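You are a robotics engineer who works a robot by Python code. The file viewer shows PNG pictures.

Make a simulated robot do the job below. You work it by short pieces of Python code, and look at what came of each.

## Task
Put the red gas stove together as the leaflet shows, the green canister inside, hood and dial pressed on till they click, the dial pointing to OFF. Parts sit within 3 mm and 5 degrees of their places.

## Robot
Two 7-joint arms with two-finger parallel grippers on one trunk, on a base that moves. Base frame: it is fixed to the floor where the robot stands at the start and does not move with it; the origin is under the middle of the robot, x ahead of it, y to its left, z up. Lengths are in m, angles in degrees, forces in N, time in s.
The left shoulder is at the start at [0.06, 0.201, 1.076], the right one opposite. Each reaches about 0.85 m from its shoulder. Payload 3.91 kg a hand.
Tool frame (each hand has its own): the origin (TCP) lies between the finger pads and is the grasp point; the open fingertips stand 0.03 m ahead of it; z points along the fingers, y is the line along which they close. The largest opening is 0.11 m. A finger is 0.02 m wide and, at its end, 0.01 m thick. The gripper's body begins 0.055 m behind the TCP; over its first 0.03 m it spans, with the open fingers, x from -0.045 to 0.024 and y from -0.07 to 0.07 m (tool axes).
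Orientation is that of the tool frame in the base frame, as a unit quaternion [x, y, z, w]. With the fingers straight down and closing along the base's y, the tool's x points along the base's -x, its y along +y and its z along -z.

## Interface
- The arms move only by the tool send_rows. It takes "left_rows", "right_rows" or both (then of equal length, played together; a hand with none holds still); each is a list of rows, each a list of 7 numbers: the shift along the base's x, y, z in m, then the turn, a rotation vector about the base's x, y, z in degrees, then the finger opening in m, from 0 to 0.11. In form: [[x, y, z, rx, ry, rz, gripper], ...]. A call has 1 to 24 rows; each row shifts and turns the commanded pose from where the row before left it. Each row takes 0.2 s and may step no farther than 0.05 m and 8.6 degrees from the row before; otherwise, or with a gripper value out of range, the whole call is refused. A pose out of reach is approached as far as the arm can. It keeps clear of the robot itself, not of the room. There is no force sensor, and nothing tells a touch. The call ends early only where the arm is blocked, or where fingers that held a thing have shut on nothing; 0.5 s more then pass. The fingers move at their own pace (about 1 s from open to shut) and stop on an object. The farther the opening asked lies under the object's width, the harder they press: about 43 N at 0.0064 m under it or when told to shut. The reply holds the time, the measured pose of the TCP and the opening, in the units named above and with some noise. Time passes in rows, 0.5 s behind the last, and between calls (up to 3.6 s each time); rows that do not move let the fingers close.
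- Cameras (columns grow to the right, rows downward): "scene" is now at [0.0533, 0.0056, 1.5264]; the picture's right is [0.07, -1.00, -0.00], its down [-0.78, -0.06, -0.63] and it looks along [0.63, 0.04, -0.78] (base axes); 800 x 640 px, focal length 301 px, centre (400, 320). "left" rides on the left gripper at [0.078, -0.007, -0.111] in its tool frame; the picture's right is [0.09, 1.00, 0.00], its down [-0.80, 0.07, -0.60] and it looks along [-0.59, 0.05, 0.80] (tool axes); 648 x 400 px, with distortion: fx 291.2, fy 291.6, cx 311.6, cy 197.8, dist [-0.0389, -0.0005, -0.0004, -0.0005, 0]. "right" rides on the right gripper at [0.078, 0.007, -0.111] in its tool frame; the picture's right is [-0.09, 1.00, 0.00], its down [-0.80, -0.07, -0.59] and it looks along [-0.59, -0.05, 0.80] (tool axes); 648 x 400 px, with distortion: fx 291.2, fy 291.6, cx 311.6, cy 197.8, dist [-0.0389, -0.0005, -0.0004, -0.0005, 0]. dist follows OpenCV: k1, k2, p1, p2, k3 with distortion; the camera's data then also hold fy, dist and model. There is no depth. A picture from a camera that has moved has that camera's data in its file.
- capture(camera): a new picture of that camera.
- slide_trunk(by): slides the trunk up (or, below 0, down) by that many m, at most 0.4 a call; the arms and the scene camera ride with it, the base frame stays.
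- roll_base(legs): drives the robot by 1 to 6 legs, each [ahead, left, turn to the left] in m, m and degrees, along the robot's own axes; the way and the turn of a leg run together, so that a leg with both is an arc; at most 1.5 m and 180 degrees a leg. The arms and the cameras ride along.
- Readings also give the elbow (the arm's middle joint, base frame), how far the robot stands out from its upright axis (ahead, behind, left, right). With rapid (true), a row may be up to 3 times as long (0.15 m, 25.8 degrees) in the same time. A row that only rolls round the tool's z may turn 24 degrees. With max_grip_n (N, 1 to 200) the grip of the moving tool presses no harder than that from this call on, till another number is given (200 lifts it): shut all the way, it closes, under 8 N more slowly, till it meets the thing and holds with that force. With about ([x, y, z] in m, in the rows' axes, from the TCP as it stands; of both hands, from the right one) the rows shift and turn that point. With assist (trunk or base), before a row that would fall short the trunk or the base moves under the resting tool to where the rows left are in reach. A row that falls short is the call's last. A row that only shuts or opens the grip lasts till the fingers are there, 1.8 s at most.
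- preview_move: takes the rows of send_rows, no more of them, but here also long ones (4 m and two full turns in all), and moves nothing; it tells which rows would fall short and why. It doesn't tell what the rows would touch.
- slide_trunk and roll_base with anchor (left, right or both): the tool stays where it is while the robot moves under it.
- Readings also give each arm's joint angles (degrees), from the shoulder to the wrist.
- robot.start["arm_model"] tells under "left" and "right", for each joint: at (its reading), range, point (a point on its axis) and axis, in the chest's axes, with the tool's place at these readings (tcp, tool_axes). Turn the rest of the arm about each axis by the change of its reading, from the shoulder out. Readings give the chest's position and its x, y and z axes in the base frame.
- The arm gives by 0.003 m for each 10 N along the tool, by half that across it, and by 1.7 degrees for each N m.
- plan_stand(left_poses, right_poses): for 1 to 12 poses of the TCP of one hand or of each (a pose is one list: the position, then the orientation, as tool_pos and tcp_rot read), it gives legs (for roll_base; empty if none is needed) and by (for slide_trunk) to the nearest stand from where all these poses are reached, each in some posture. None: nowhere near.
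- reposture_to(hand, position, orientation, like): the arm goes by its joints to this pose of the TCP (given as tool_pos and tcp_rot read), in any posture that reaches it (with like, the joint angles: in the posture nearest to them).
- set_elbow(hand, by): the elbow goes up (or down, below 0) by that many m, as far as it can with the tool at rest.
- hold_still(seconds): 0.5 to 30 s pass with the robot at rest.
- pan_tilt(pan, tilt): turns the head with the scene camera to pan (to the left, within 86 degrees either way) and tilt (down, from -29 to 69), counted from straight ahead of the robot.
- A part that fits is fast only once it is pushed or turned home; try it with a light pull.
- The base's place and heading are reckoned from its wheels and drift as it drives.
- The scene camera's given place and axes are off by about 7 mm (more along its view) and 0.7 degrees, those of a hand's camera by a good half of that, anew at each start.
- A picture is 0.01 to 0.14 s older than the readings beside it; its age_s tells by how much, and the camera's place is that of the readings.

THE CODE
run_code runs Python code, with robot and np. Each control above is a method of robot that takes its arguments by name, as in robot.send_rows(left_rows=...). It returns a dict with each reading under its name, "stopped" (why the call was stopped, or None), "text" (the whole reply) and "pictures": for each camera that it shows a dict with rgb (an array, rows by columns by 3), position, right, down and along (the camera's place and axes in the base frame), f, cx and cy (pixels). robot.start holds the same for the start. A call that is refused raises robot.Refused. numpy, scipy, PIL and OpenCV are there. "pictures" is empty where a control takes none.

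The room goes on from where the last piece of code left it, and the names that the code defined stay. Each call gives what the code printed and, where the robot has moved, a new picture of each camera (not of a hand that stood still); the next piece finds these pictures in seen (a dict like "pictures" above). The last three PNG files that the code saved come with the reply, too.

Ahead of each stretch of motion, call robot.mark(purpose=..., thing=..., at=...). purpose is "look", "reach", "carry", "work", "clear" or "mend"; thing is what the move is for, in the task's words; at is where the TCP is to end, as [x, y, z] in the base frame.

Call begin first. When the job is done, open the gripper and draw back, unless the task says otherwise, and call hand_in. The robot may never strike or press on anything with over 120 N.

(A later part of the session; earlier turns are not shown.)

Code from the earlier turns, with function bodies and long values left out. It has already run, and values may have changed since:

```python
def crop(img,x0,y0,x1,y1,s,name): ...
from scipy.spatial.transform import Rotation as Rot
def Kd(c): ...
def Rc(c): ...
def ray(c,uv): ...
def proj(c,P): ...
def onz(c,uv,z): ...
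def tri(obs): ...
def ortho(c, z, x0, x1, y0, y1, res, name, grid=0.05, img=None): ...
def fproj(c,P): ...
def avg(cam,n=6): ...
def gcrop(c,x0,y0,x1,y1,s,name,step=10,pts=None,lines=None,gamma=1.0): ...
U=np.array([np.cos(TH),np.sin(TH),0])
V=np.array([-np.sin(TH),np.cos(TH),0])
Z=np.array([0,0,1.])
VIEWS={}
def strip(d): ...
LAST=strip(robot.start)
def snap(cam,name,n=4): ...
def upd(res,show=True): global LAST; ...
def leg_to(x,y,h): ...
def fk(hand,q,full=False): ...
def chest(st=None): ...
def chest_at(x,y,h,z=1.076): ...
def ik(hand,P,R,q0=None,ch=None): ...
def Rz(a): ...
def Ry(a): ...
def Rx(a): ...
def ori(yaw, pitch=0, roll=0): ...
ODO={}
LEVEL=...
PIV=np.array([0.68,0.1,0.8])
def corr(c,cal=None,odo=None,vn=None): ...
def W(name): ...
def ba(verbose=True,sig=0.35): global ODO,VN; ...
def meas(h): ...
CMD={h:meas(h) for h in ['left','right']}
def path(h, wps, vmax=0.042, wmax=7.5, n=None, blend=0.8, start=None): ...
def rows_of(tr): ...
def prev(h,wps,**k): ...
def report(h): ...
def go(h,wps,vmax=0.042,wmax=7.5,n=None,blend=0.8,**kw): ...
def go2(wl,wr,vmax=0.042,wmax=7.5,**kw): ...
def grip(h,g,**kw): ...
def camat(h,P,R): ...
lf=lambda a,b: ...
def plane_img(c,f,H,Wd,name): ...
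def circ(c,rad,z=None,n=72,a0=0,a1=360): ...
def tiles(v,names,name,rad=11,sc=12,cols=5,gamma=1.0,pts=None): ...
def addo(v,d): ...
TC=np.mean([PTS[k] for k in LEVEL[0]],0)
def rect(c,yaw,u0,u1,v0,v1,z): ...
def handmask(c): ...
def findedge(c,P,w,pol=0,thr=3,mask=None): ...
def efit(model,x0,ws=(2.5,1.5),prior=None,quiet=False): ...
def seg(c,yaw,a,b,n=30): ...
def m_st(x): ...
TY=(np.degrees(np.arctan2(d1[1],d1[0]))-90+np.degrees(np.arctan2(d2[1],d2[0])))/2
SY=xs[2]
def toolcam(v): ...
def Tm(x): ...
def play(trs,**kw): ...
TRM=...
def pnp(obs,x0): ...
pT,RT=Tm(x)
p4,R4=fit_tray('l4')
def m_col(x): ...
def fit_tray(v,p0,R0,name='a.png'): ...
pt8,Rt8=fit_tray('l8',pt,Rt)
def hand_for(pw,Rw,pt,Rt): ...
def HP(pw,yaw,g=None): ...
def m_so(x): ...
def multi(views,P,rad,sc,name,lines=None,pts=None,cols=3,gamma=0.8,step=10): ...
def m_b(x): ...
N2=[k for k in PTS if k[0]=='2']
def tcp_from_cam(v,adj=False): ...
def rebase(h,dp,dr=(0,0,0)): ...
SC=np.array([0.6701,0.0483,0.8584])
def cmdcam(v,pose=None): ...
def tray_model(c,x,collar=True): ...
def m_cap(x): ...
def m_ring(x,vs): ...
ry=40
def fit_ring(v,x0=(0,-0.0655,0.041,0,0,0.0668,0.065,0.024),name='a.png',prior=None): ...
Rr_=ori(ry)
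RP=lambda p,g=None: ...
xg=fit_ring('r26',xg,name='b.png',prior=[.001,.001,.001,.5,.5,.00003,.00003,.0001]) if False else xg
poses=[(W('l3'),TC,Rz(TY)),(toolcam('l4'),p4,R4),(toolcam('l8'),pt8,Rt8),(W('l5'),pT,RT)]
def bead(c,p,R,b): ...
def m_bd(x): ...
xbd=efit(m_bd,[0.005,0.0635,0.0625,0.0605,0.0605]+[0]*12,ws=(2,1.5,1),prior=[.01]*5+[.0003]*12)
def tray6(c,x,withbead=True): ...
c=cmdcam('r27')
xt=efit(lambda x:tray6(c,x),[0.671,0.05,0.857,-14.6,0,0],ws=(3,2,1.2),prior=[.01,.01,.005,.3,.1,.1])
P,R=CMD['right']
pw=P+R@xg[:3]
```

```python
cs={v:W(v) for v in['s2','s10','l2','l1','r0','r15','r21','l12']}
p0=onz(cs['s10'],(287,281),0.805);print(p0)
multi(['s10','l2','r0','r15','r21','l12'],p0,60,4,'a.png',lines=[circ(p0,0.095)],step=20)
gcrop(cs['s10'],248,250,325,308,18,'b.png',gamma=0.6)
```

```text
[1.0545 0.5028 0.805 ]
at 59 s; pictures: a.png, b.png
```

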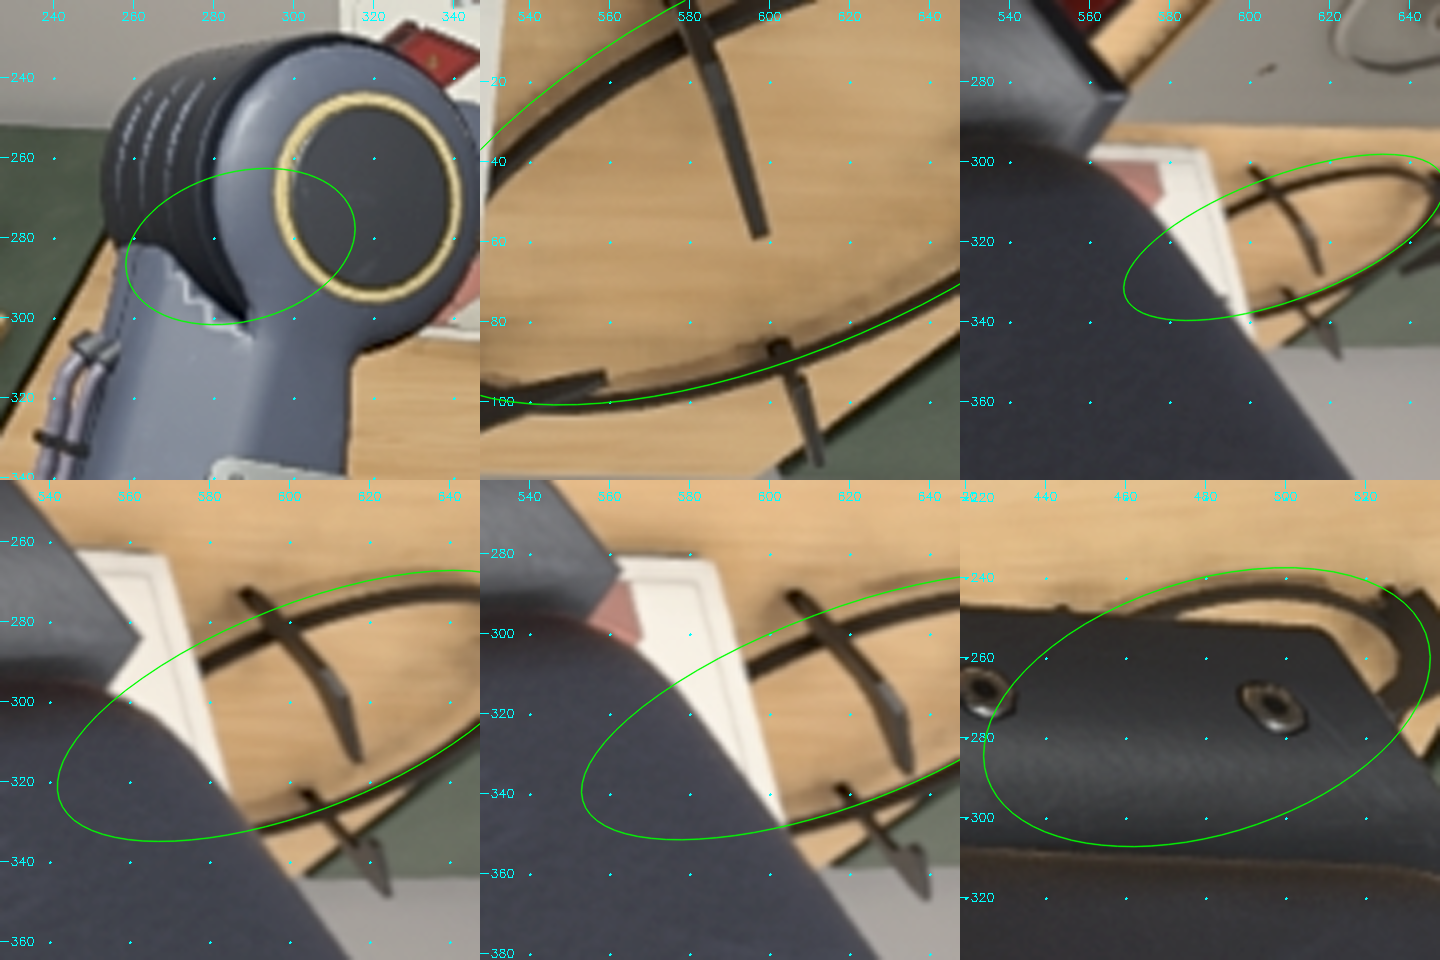

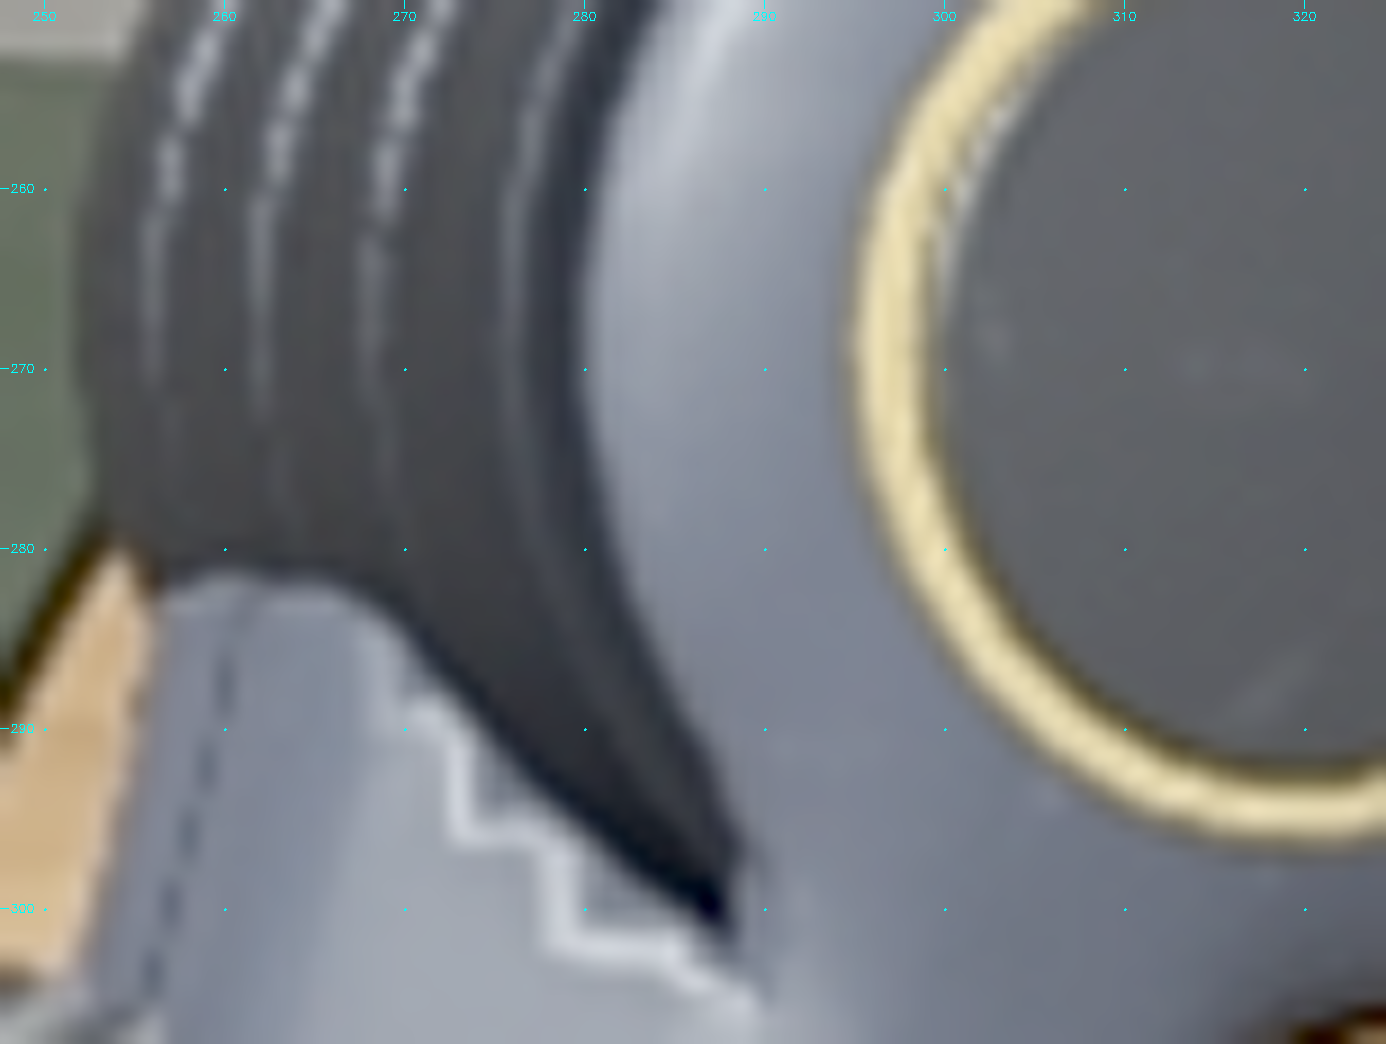

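```python
print('tip near',tri([(cs['l2'],np.array([597.5,58.5])),(cs['r15'],np.array([617.3,315.3])),(cs['r0'],np.array([617.8,328.5])),(cs['l1'],np.array([421.7,230.3]))]))
print('foot far',tri([(cs['l2'],np.array([602.2,85.0])),(cs['r15'],np.array([604,322])),(cs['r0'],np.array([608.7,331.6]))]))
print('top far',tri([(cs['l2'],np.array([612.3,116.0])),(cs['r15'],np.array([624.7,348.8])),(cs['s2'],np.array([271.3,257.5]))]))
print('foot near',tri([(cs['l1'],np.array([401.3,197.7])),(cs['r15'],np.array([588.5,272.3])),(cs['s2'],np.array([303.2,298.3]))]))
gcrop(cs['s2'],248,250,325,308,18,'b.png',gamma=0.6)
```

```text
tip near (array([1.0164, 0.4749, 0.8466]), [array([ 1.4, -1.1]), array([-0.6,  0.8]), array([-0. , -0.1]), array([-0.1,  0. ])])
foot far (array([1.1307, 0.5539, 0.7972]), [array([ 0.8, -0.8]), array([-0.3,  0.7]), array([-0. , -0.1])])
top far (array([1.1298, 0.5522, 0.8487]), [array([ 0.6, -1.1]), array([-0.2,  0.7]), array([-0. , -0.1])])
foot near (array([0.9704, 0.4425, 0.7995]), [array([-0.2, -0. ]), array([-0.1,  0.6]), array([-0.2,  0.3])])
at 59 s; pictures: b.png
```

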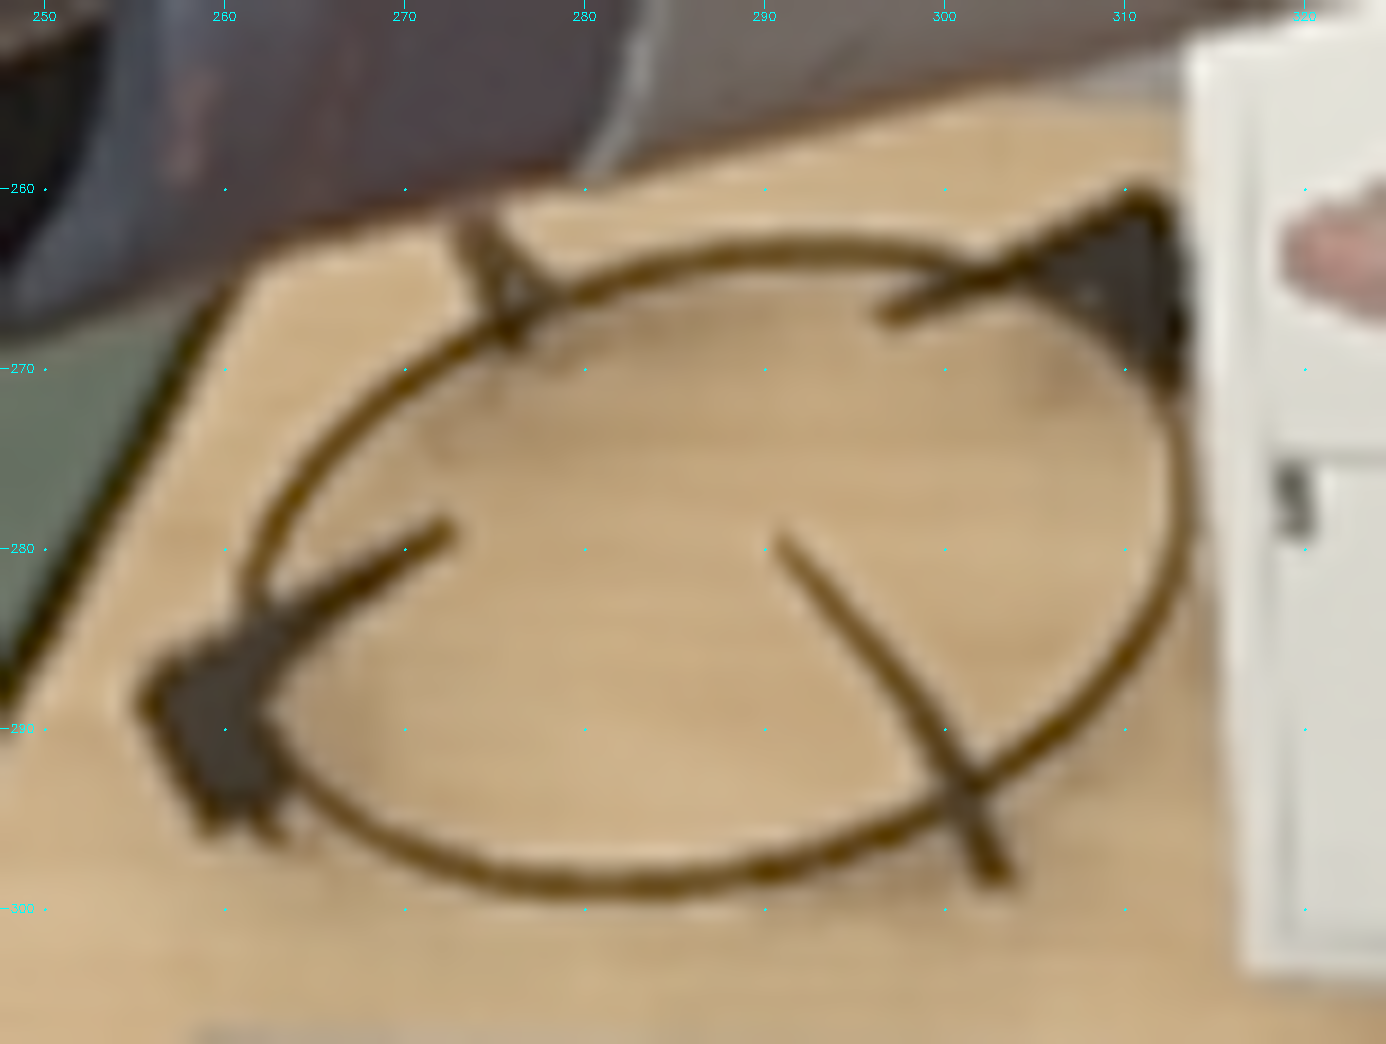

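```python
pb=0.175*U+0.39*V;chB=chest_at(pb[0],pb[1],-45)
PS=np.array([1.052,0.499,0.797]);PA=124.8
er=Rz(PA)[:,0]
Pg=PS+er*0.093+Z*0.048
print(ik('left',Pg,ori(PA-180),ch=chB),ik('left',Pg+Z*0.1,ori(PA-180),ch=chB),ik('left',[0.623,0.128,0.90],ori(-59.6),ch=chB))
P,R=CMD['right']
robot.mark(purpose='clear',thing='wind ring',at=[0.73,-0.05,1.03])
grip('right',0.018)
go('right',[(P+Z*0.055,None,None),([0.73,-0.05,1.03],ori(45),0.03)])
snap('right','r28');snap('left','l28');snap('scene','s28')
gcrop(W('l28'),0,100,170,260,8,'c.png',gamma=0.7)
```

```text
(array([ 58.1,  51.5,   5.3,  51. , -17.5,  61.9, -59.4]), 0.0) (array([ 55. ,  42.7,   2.8,  49.4, -14.5,  72.2, -60.9]), 0.0) (array([-15.3,  39.8,  -1.2, 108.2, -29.1,  41.1,  23.4]), 0.0)
right pos [0.6251 0.0994 0.8976] err mm [-1.8 -0.8 -0.4] rot err [ 0.04 -0.11  0.13] gap 0.0187 q [-17.4, 45.0, 8.5, 105.1, -35.9, 44.5, 2.8] chest z 1.0755 t 60.2
right pos [ 0.73   -0.0505  1.0305] err mm [ 0.  -0.5  0.5] rot err [ 0.41 -0.08  0.18] gap 0.0303 q [-2.2, 39.1, 12.4, 74.9, -28.4, 73.1, -33.0] chest z 1.0756 t 62.4
at 62 s; pictures: scene, right, c.png
```

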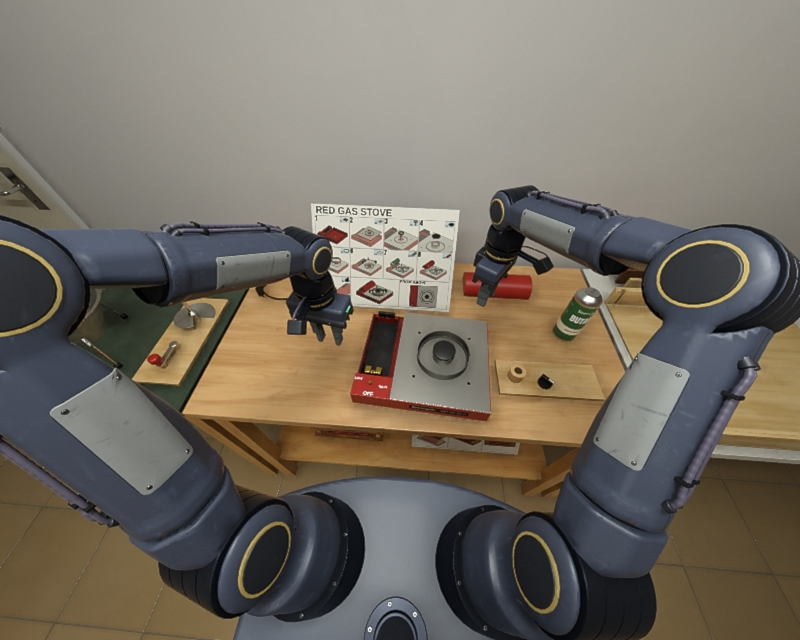

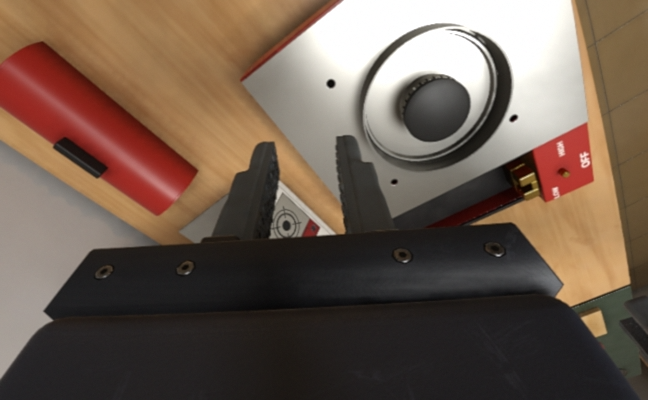

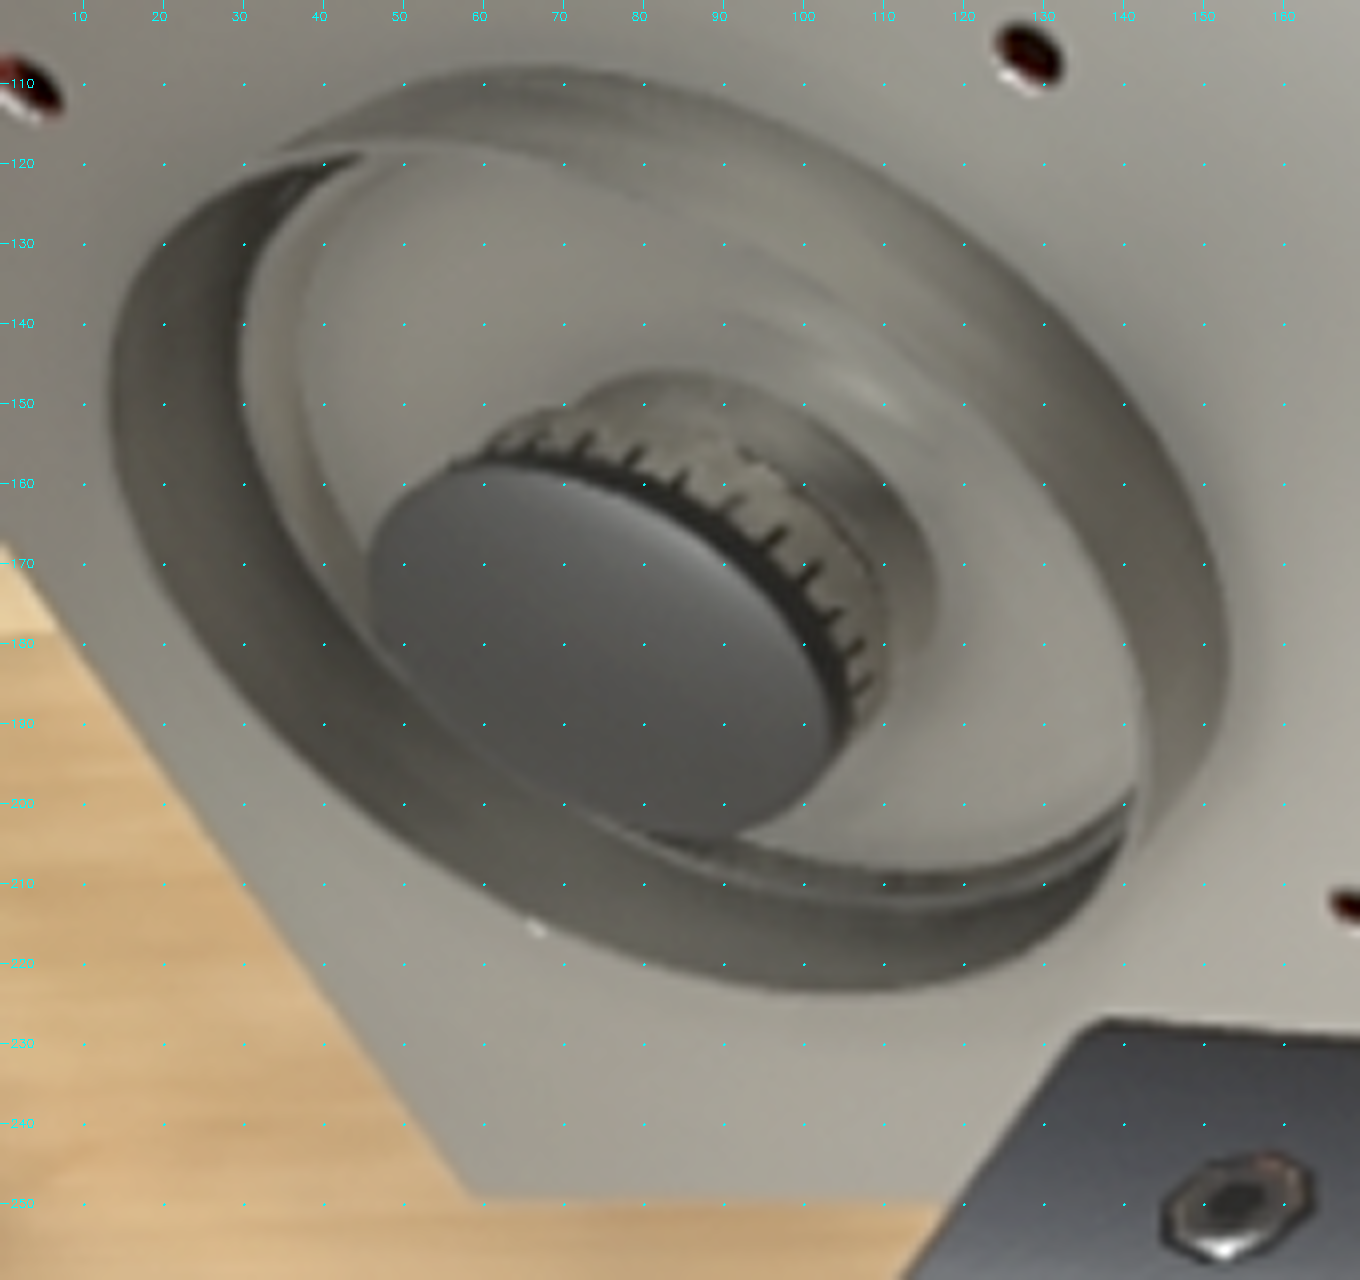

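```python
robot.mark(purpose='reach',thing='pan support',at=Pg.tolist())
def rebase_after_drive(old):
    # the commanded poses ride with the base
    (x0,y0,h0),(x1,y1,h1)=old,LAST['robot x, y, heading']
    for h in CMD:
        P,R=CMD[h];Rr=Rz(h1-h0);P=Rr@(P-[x0,y0,0])+[x1,y1,0];R=Rr@R
        pm,Rm=meas(h);print(h,'pred-meas',(P-pm)*1000,np.degrees(Rot.from_matrix(R@Rm.T).as_rotvec()))
        CMD[h]=((P+pm)/2,Rot.from_matrix([R,Rm]).mean().as_matrix())
old=LAST['robot x, y, heading'];lg=leg_to(pb[0],pb[1],-45);print(lg)
res=upd(robot.roll_base(legs=[lg]));STAND=2;rebase_after_drive(old)
snap('right','r29');snap('left','l29');snap('scene','s29')
tiles('l29',N2,'a.png');tiles('r29',N2,'b.png');tiles('s29',N2,'c.png')
```

```text
[-0.044808213526626756, 0.13768645819361136, -35.2]
time: 64.3
left_tool_pos: [0.6602, 0.1813, 1.02]
left_tcp_rot: [0.461, 0.887, -0.001, 0.001]
left_finger_gap: 0.0293
left_joint angles: [-11.1, 20.0, 1.4, 106.7, -23.4, 59.8, 15.1]
left_elbow: [0.5672, 0.439, 1.3822]
right_tool_pos: [0.5148, -0.1561, 1.0291]
right_tcp_rot: [-0.092, 0.996, 0.001, 0.003]
right_finger_gap: 0.0303
right_joint angles: [-2.1, 39.1, 12.4, 75.0, -28.4, 73.0, -33.0]
right_elbow: [0.232, -0.0405, 1.3272]
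trunk travel left (down, up): [-0.52, 0.07]
robot x, y, heading: [0.2395, 0.3507, -44.3]
stands out: [0.612, 0.287, 0.357, 0.357]
chest position: [0.2418, 0.3512, 1.0757]
chest axes: [[0.7139, -0.7003, -0.0014], [0.7003, 0.7139, -0.0006], [0.0014, -0.0006, 1.0]]
head pan, tilt: [4.1, 51.1]
left pred-meas [-2.7981  0.9765 -0.5   ] [0.0722 0.1062 0.3243]
right pred-meas [-2.2094  1.4403  0.9   ] [-0.1455  0.3318 -0.0548]
at 64 s; pictures: scene, right, left, a.png, b.png, c.png
```

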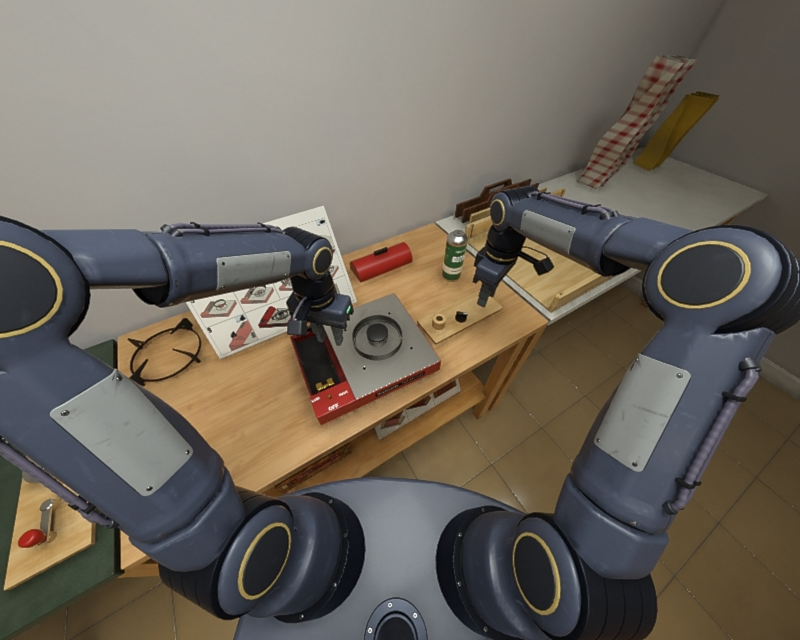

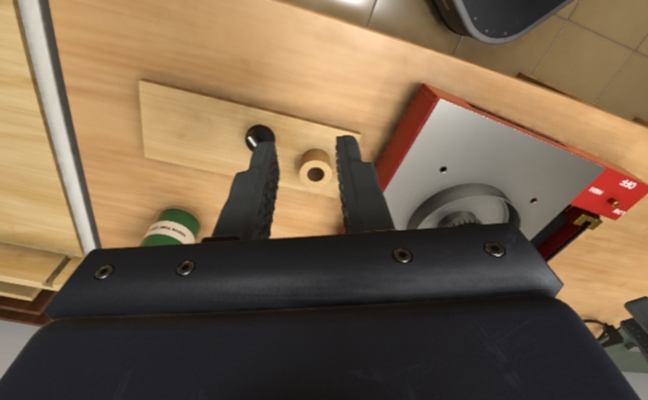

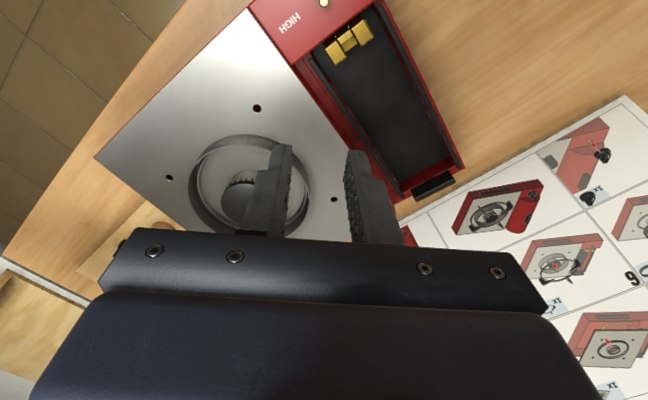

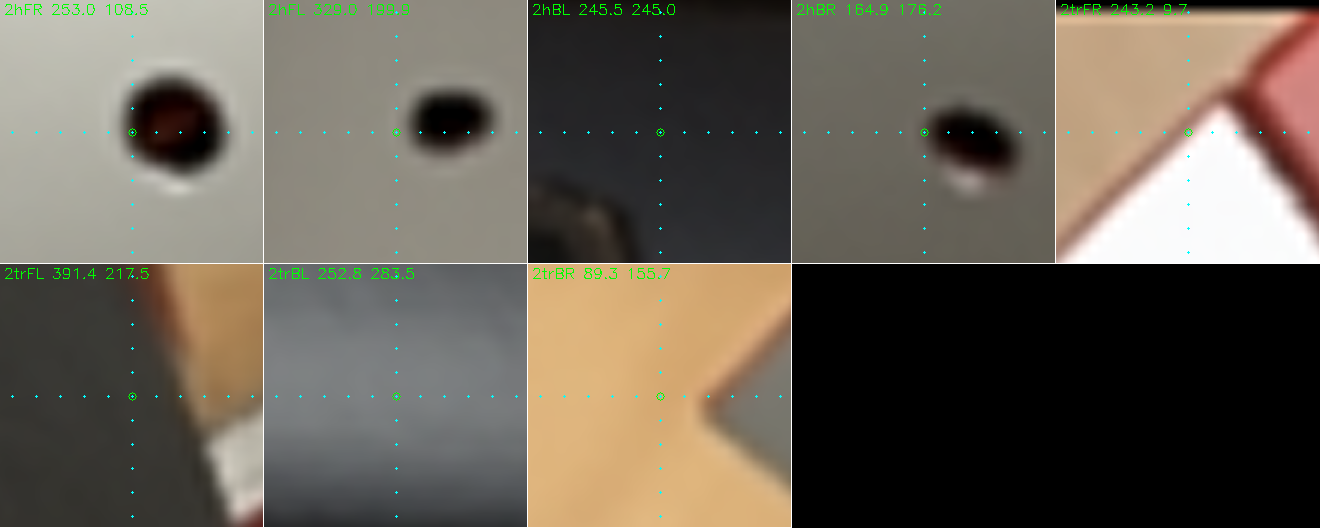

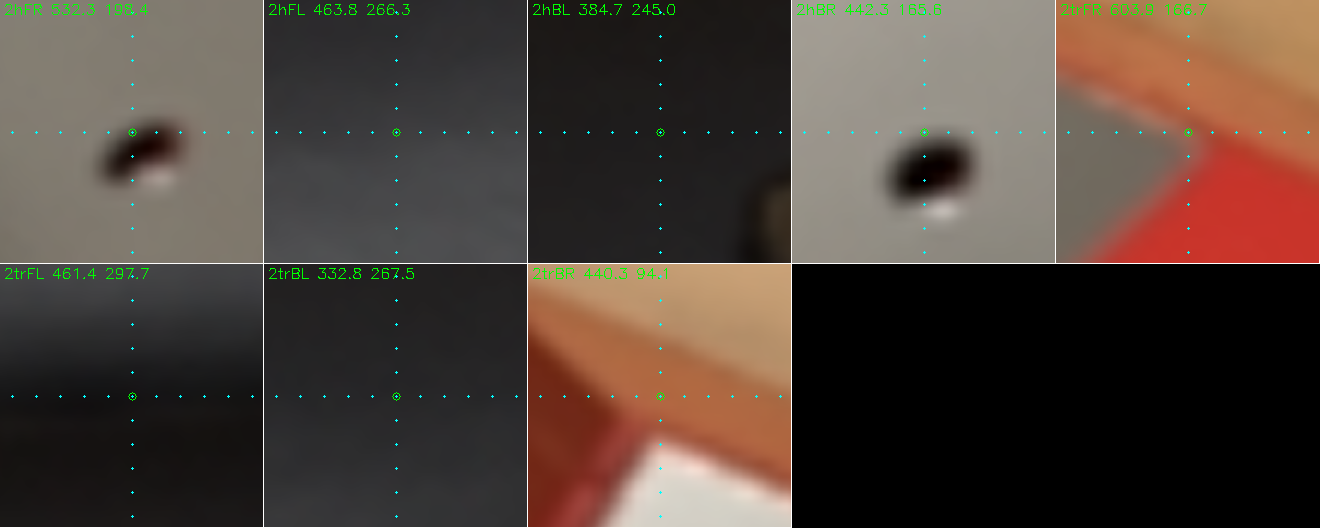

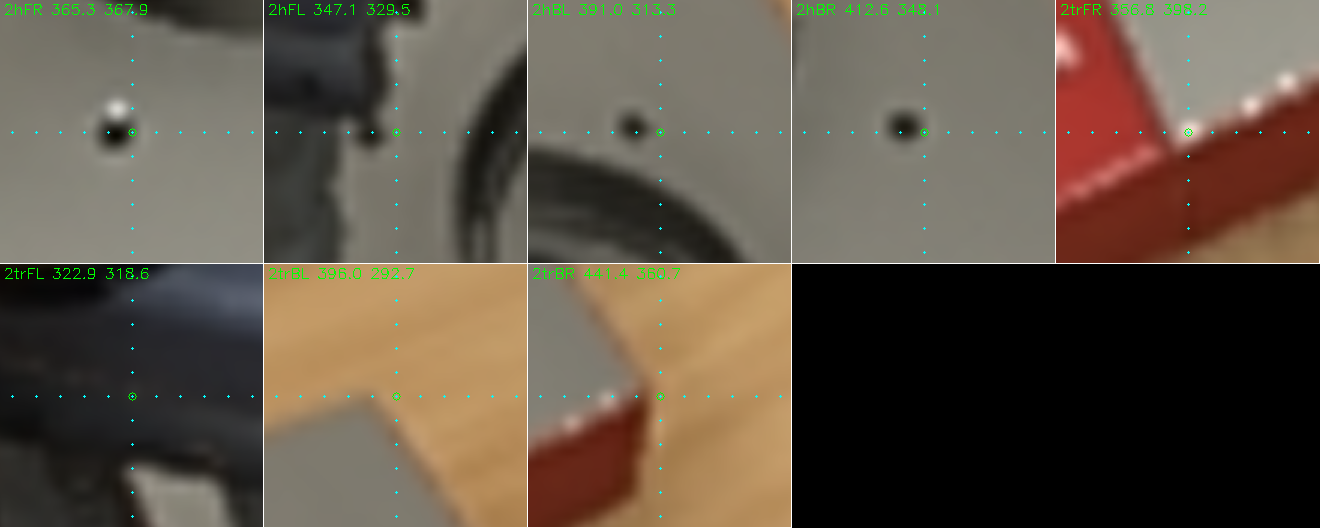

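```python
print(res['stopped'])
addo('l29',{'2hFR':(256.6,108.4),'2hFL':(333.4,199.3),'2hBR':(168.8,177.4),'2trBR':(93.4,156.6),'2trFR':(246.2,6.3)})
addo('r29',{'2hFR':(533.5,200.4),'2hBR':(442.9,169.2),'2trFR':(605.7,167.7),'2trBR':(439.5,97.3)})
addo('s29',{'2hFR':(363.9,367.7),'2hFL':(344.9,329.6),'2hBL':(388.7,312.8),'2hBR':(411.0,347.6),'2trBL':(393.2,292.4)})
addo('l12',{'2trFR':(157.0,26.5)})
LEVEL[-1]=N2
ba(verbose=N2)
def odoR():
    o=ODO.get(STAND,np.zeros(3));return Rot.from_rotvec([0,0,o[2]]).as_matrix(),np.r_[o[:2],0]
def o2w(p): Ro,t=odoR();return Ro@(np.array(p)-PIV)+PIV+t
def w2o(p): Ro,t=odoR();return Ro.T@(np.array(p)-PIV-t)+PIV
def meas(h): return o2w(LAST[h+'_tool_pos']),odoR()[0]@Rot.from_quat(LAST[h+'_tcp_rot']).as_matrix()
def chest(st=None): return o2w(LAST['chest position']),odoR()[0]@np.array(LAST['chest axes']).T
def rows_of(tr):
    Ro=odoR()[0].T
    return [[*map(float,Ro@(b[0]-a[0])),*map(float,Ro@np.degrees(Rot.from_matrix(b[1]@a[1].T).as_rotvec())),float(np.clip(b[2],0,0.11))] for a,b in zip(tr[:-1],tr[1:])]
def mark(p,t,at): robot.mark(purpose=p,thing=t,at=[round(float(v),4) for v in w2o(at)])
for h,v in[('left','l29'),('right','r29')]:
    CMD[h]=tcp_from_cam(v,True);report(h)
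c=VIEWS['r29'];x0,y0,h0=LAST['robot x, y, heading']
for z in[0.05,0.15,0.25,0.3]:
    print(z,[np.round(Rz(-h0)@(onz(corr(c),uv,z)-[x0,y0,0]),3)[:2].tolist() for uv in[(450,0),(465,33),(490,43),(515,38),(575,0)]])
gcrop(c,410,0,648,130,6,'a.png',step=20,gamma=0.7)
gcrop(W('s29'),115,305,215,395,14,'b.png',gamma=0.6,lines=[circ(PS,0.087,0.81)]+[[PS+Z*0.05+Rz(PA+90*k)[:,0]*r_ for r_ in(0.042,0.105)] for k in range(4)])
```

```text
None
cost 54.22730247232997 n 184
scene [ 7.  -0.5  6.9] [-0.15  0.33  0.32] +- [1.7 2.  1. ] [0.14 0.12 0.09]
left [-2.6 -1.5 -3.7] [ 0.06 -0.36 -0.22] +- [0.3 0.4 0.5] [0.11 0.09 0.07]
right [2.8 0.9 6. ] [-0.07 -0.03 -0.01] +- [0.3 0.4 0.5] [0.11 0.08 0.07]
{0: (array([-3.8,  0.5]), np.float64(0.31)), 2: (array([-2.7, -3.3]), np.float64(-0.84))}
2hFR [0.6224 0.1299 0.8585] [0.4 0.5 0.6] {}
2hFL [0.7518 0.0959 0.8583] [0.5 0.4 0.6] {}
2hBL [ 0.7178 -0.0333  0.8582] [0.7 0.9 0.7] {}
2trBL [ 0.7696 -0.0964  0.8583] [0.9 1.2 0.7] {}
2hBR [0.5885 0.0002 0.8585] [0.4 0.4 0.6] {}
2trBR [ 0.5113 -0.0298  0.8576] [0.5 0.6 0.7] {}
2trFR [0.57   0.1947 0.858 ] [0.5 0.5 0.7] {}
left pos [0.6587 0.1783 1.02  ] err mm [ 1.2 -0.1  0.5] rot err [ 0.01 -0.14 -0.1 ] gap 0.0293 q [-11.1, 20.0, 1.4, 106.7, -23.4, 59.8, 15.1] chest z 1.0757 t 64.3
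right pos [ 0.5084 -0.1569  1.0291] err mm [ 1.5  0.2 -0.4] rot err [-0.08 -0.11  0.01] gap 0.0303 q [-2.1, 39.1, 12.4, 75.0, -28.4, 73.0, -33.0] chest z 1.0757 t 64.3
0.05 [[0.188, 0.086], [0.19, 0.205], [0.135, 0.289], [0.061, 0.328], [-0.137, 0.34]]
0.15 [[0.217, 0.057], [0.219, 0.165], [0.169, 0.241], [0.101, 0.277], [-0.078, 0.288]]
0.25 [[0.246, 0.028], [0.247, 0.126], [0.202, 0.194], [0.142, 0.226], [-0.019, 0.236]]
0.3 [[0.26, 0.014], [0.262, 0.106], [0.219, 0.17], [0.162, 0.2], [0.01, 0.21]]
at 64 s; pictures: a.png, b.png
```

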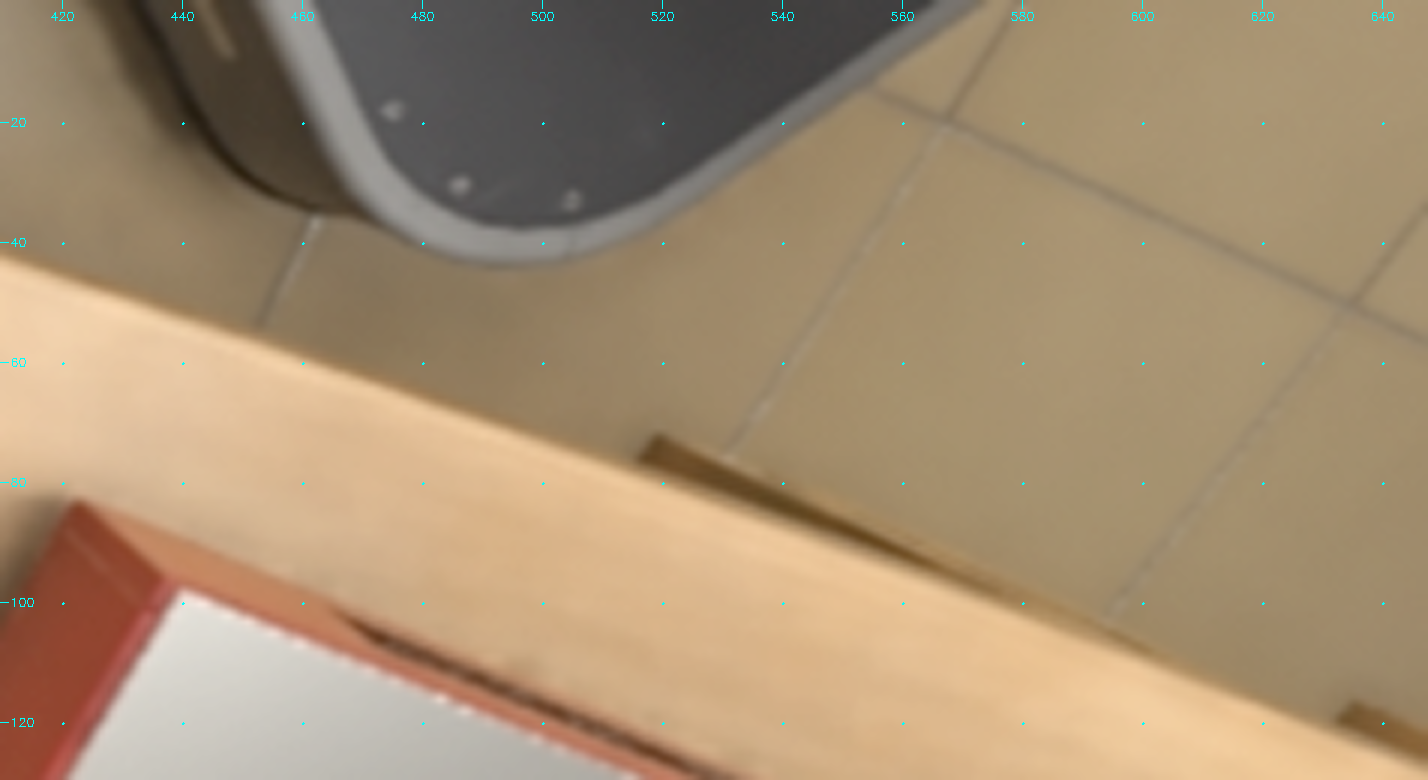

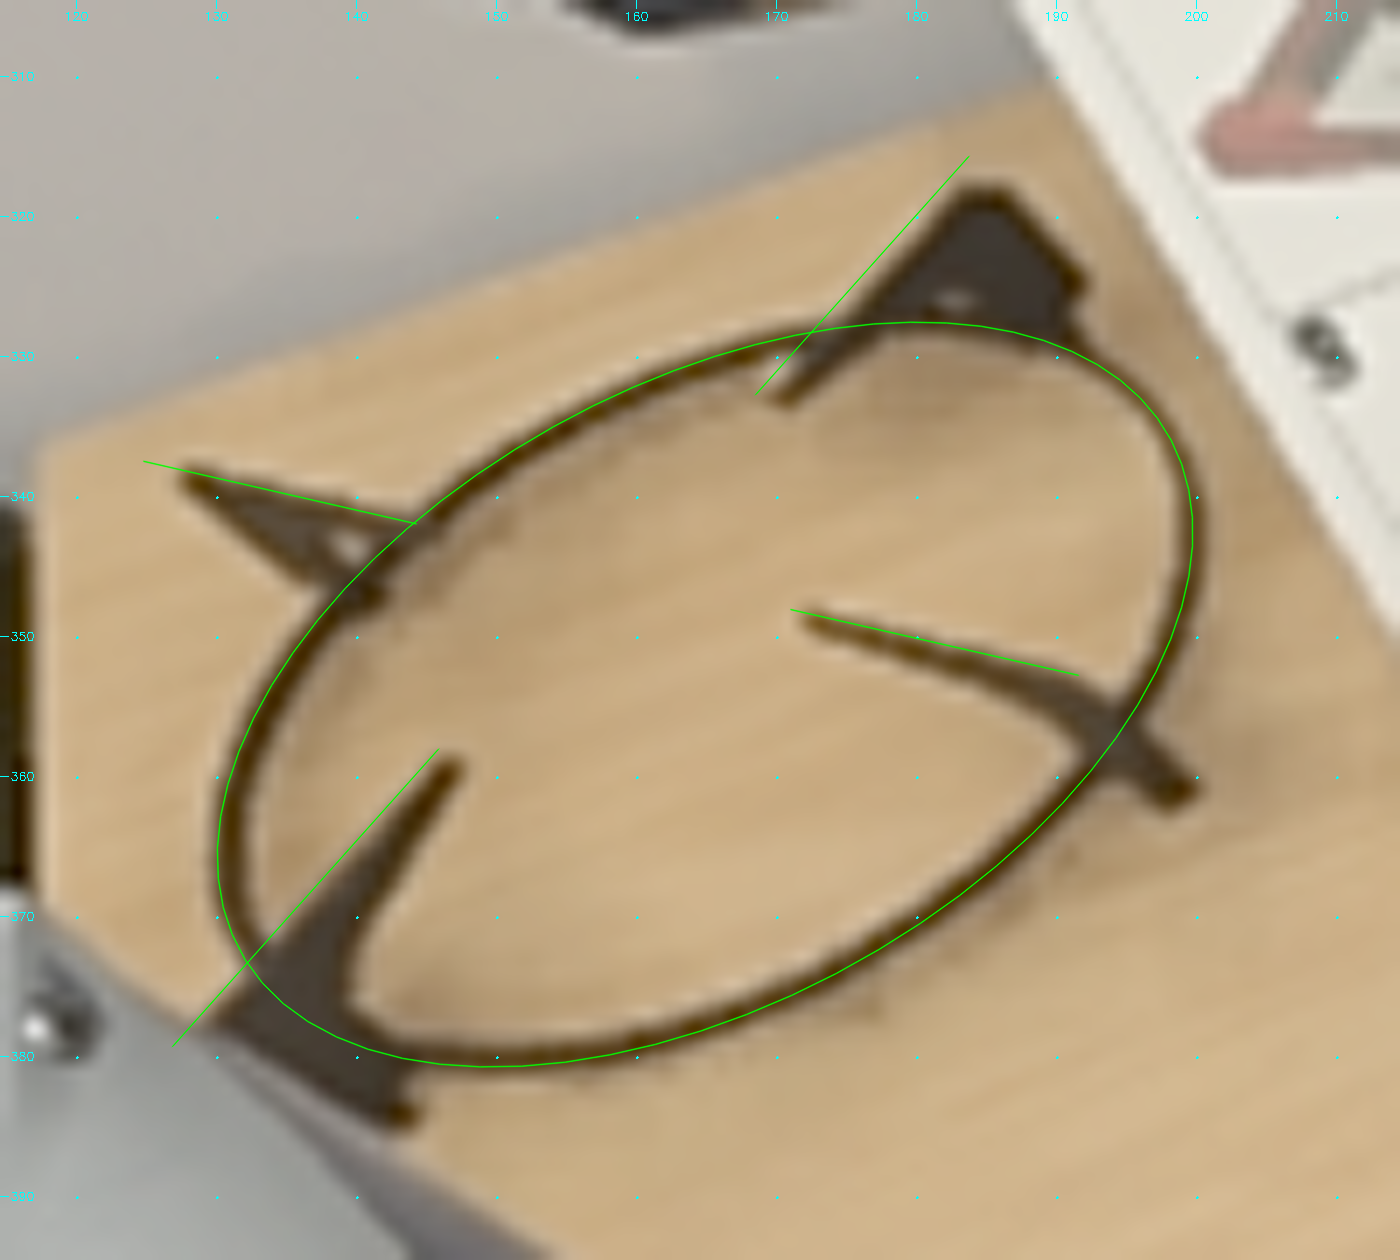

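```python
Pg=PS+er*0.088+Z*0.053;Rg=ori(PA-180)
wp=[([0.86,0.50,1.0],Rg,None),(Pg+Z*0.10+[-0.012,-0.006,0],None,None),(Pg+Z*0.06,None,0.026)]
prev('left',wp+[(Pg,None,None)])
mark('reach','pan support',Pg)
go('left',wp)
snap('left','l30');snap('scene','s30');snap('right','r30')
c=cmdcam('l30')
gcrop(c,170,70,470,260,5,'a.png',gamma=0.6,step=20,lines=[circ(PS,0.087,0.81)]+[[PS+Z*0.05+Rz(PA+90*k)[:,0]*r_ for r_ in(0.042,0.10)] for k in range(4)])
```

```text
every row is in reach
left pos [1.0012 0.57   0.91  ] err mm [-0.6 -1.2 -0. ] rot err [-0.1   0.05 -0.06] gap 0.0268 q [48.1, 45.5, -14.3, 51.0, -0.6, 67.3, -66.6] chest z 1.0752 t 68.7
at 69 s; pictures: scene, left, a.png
```

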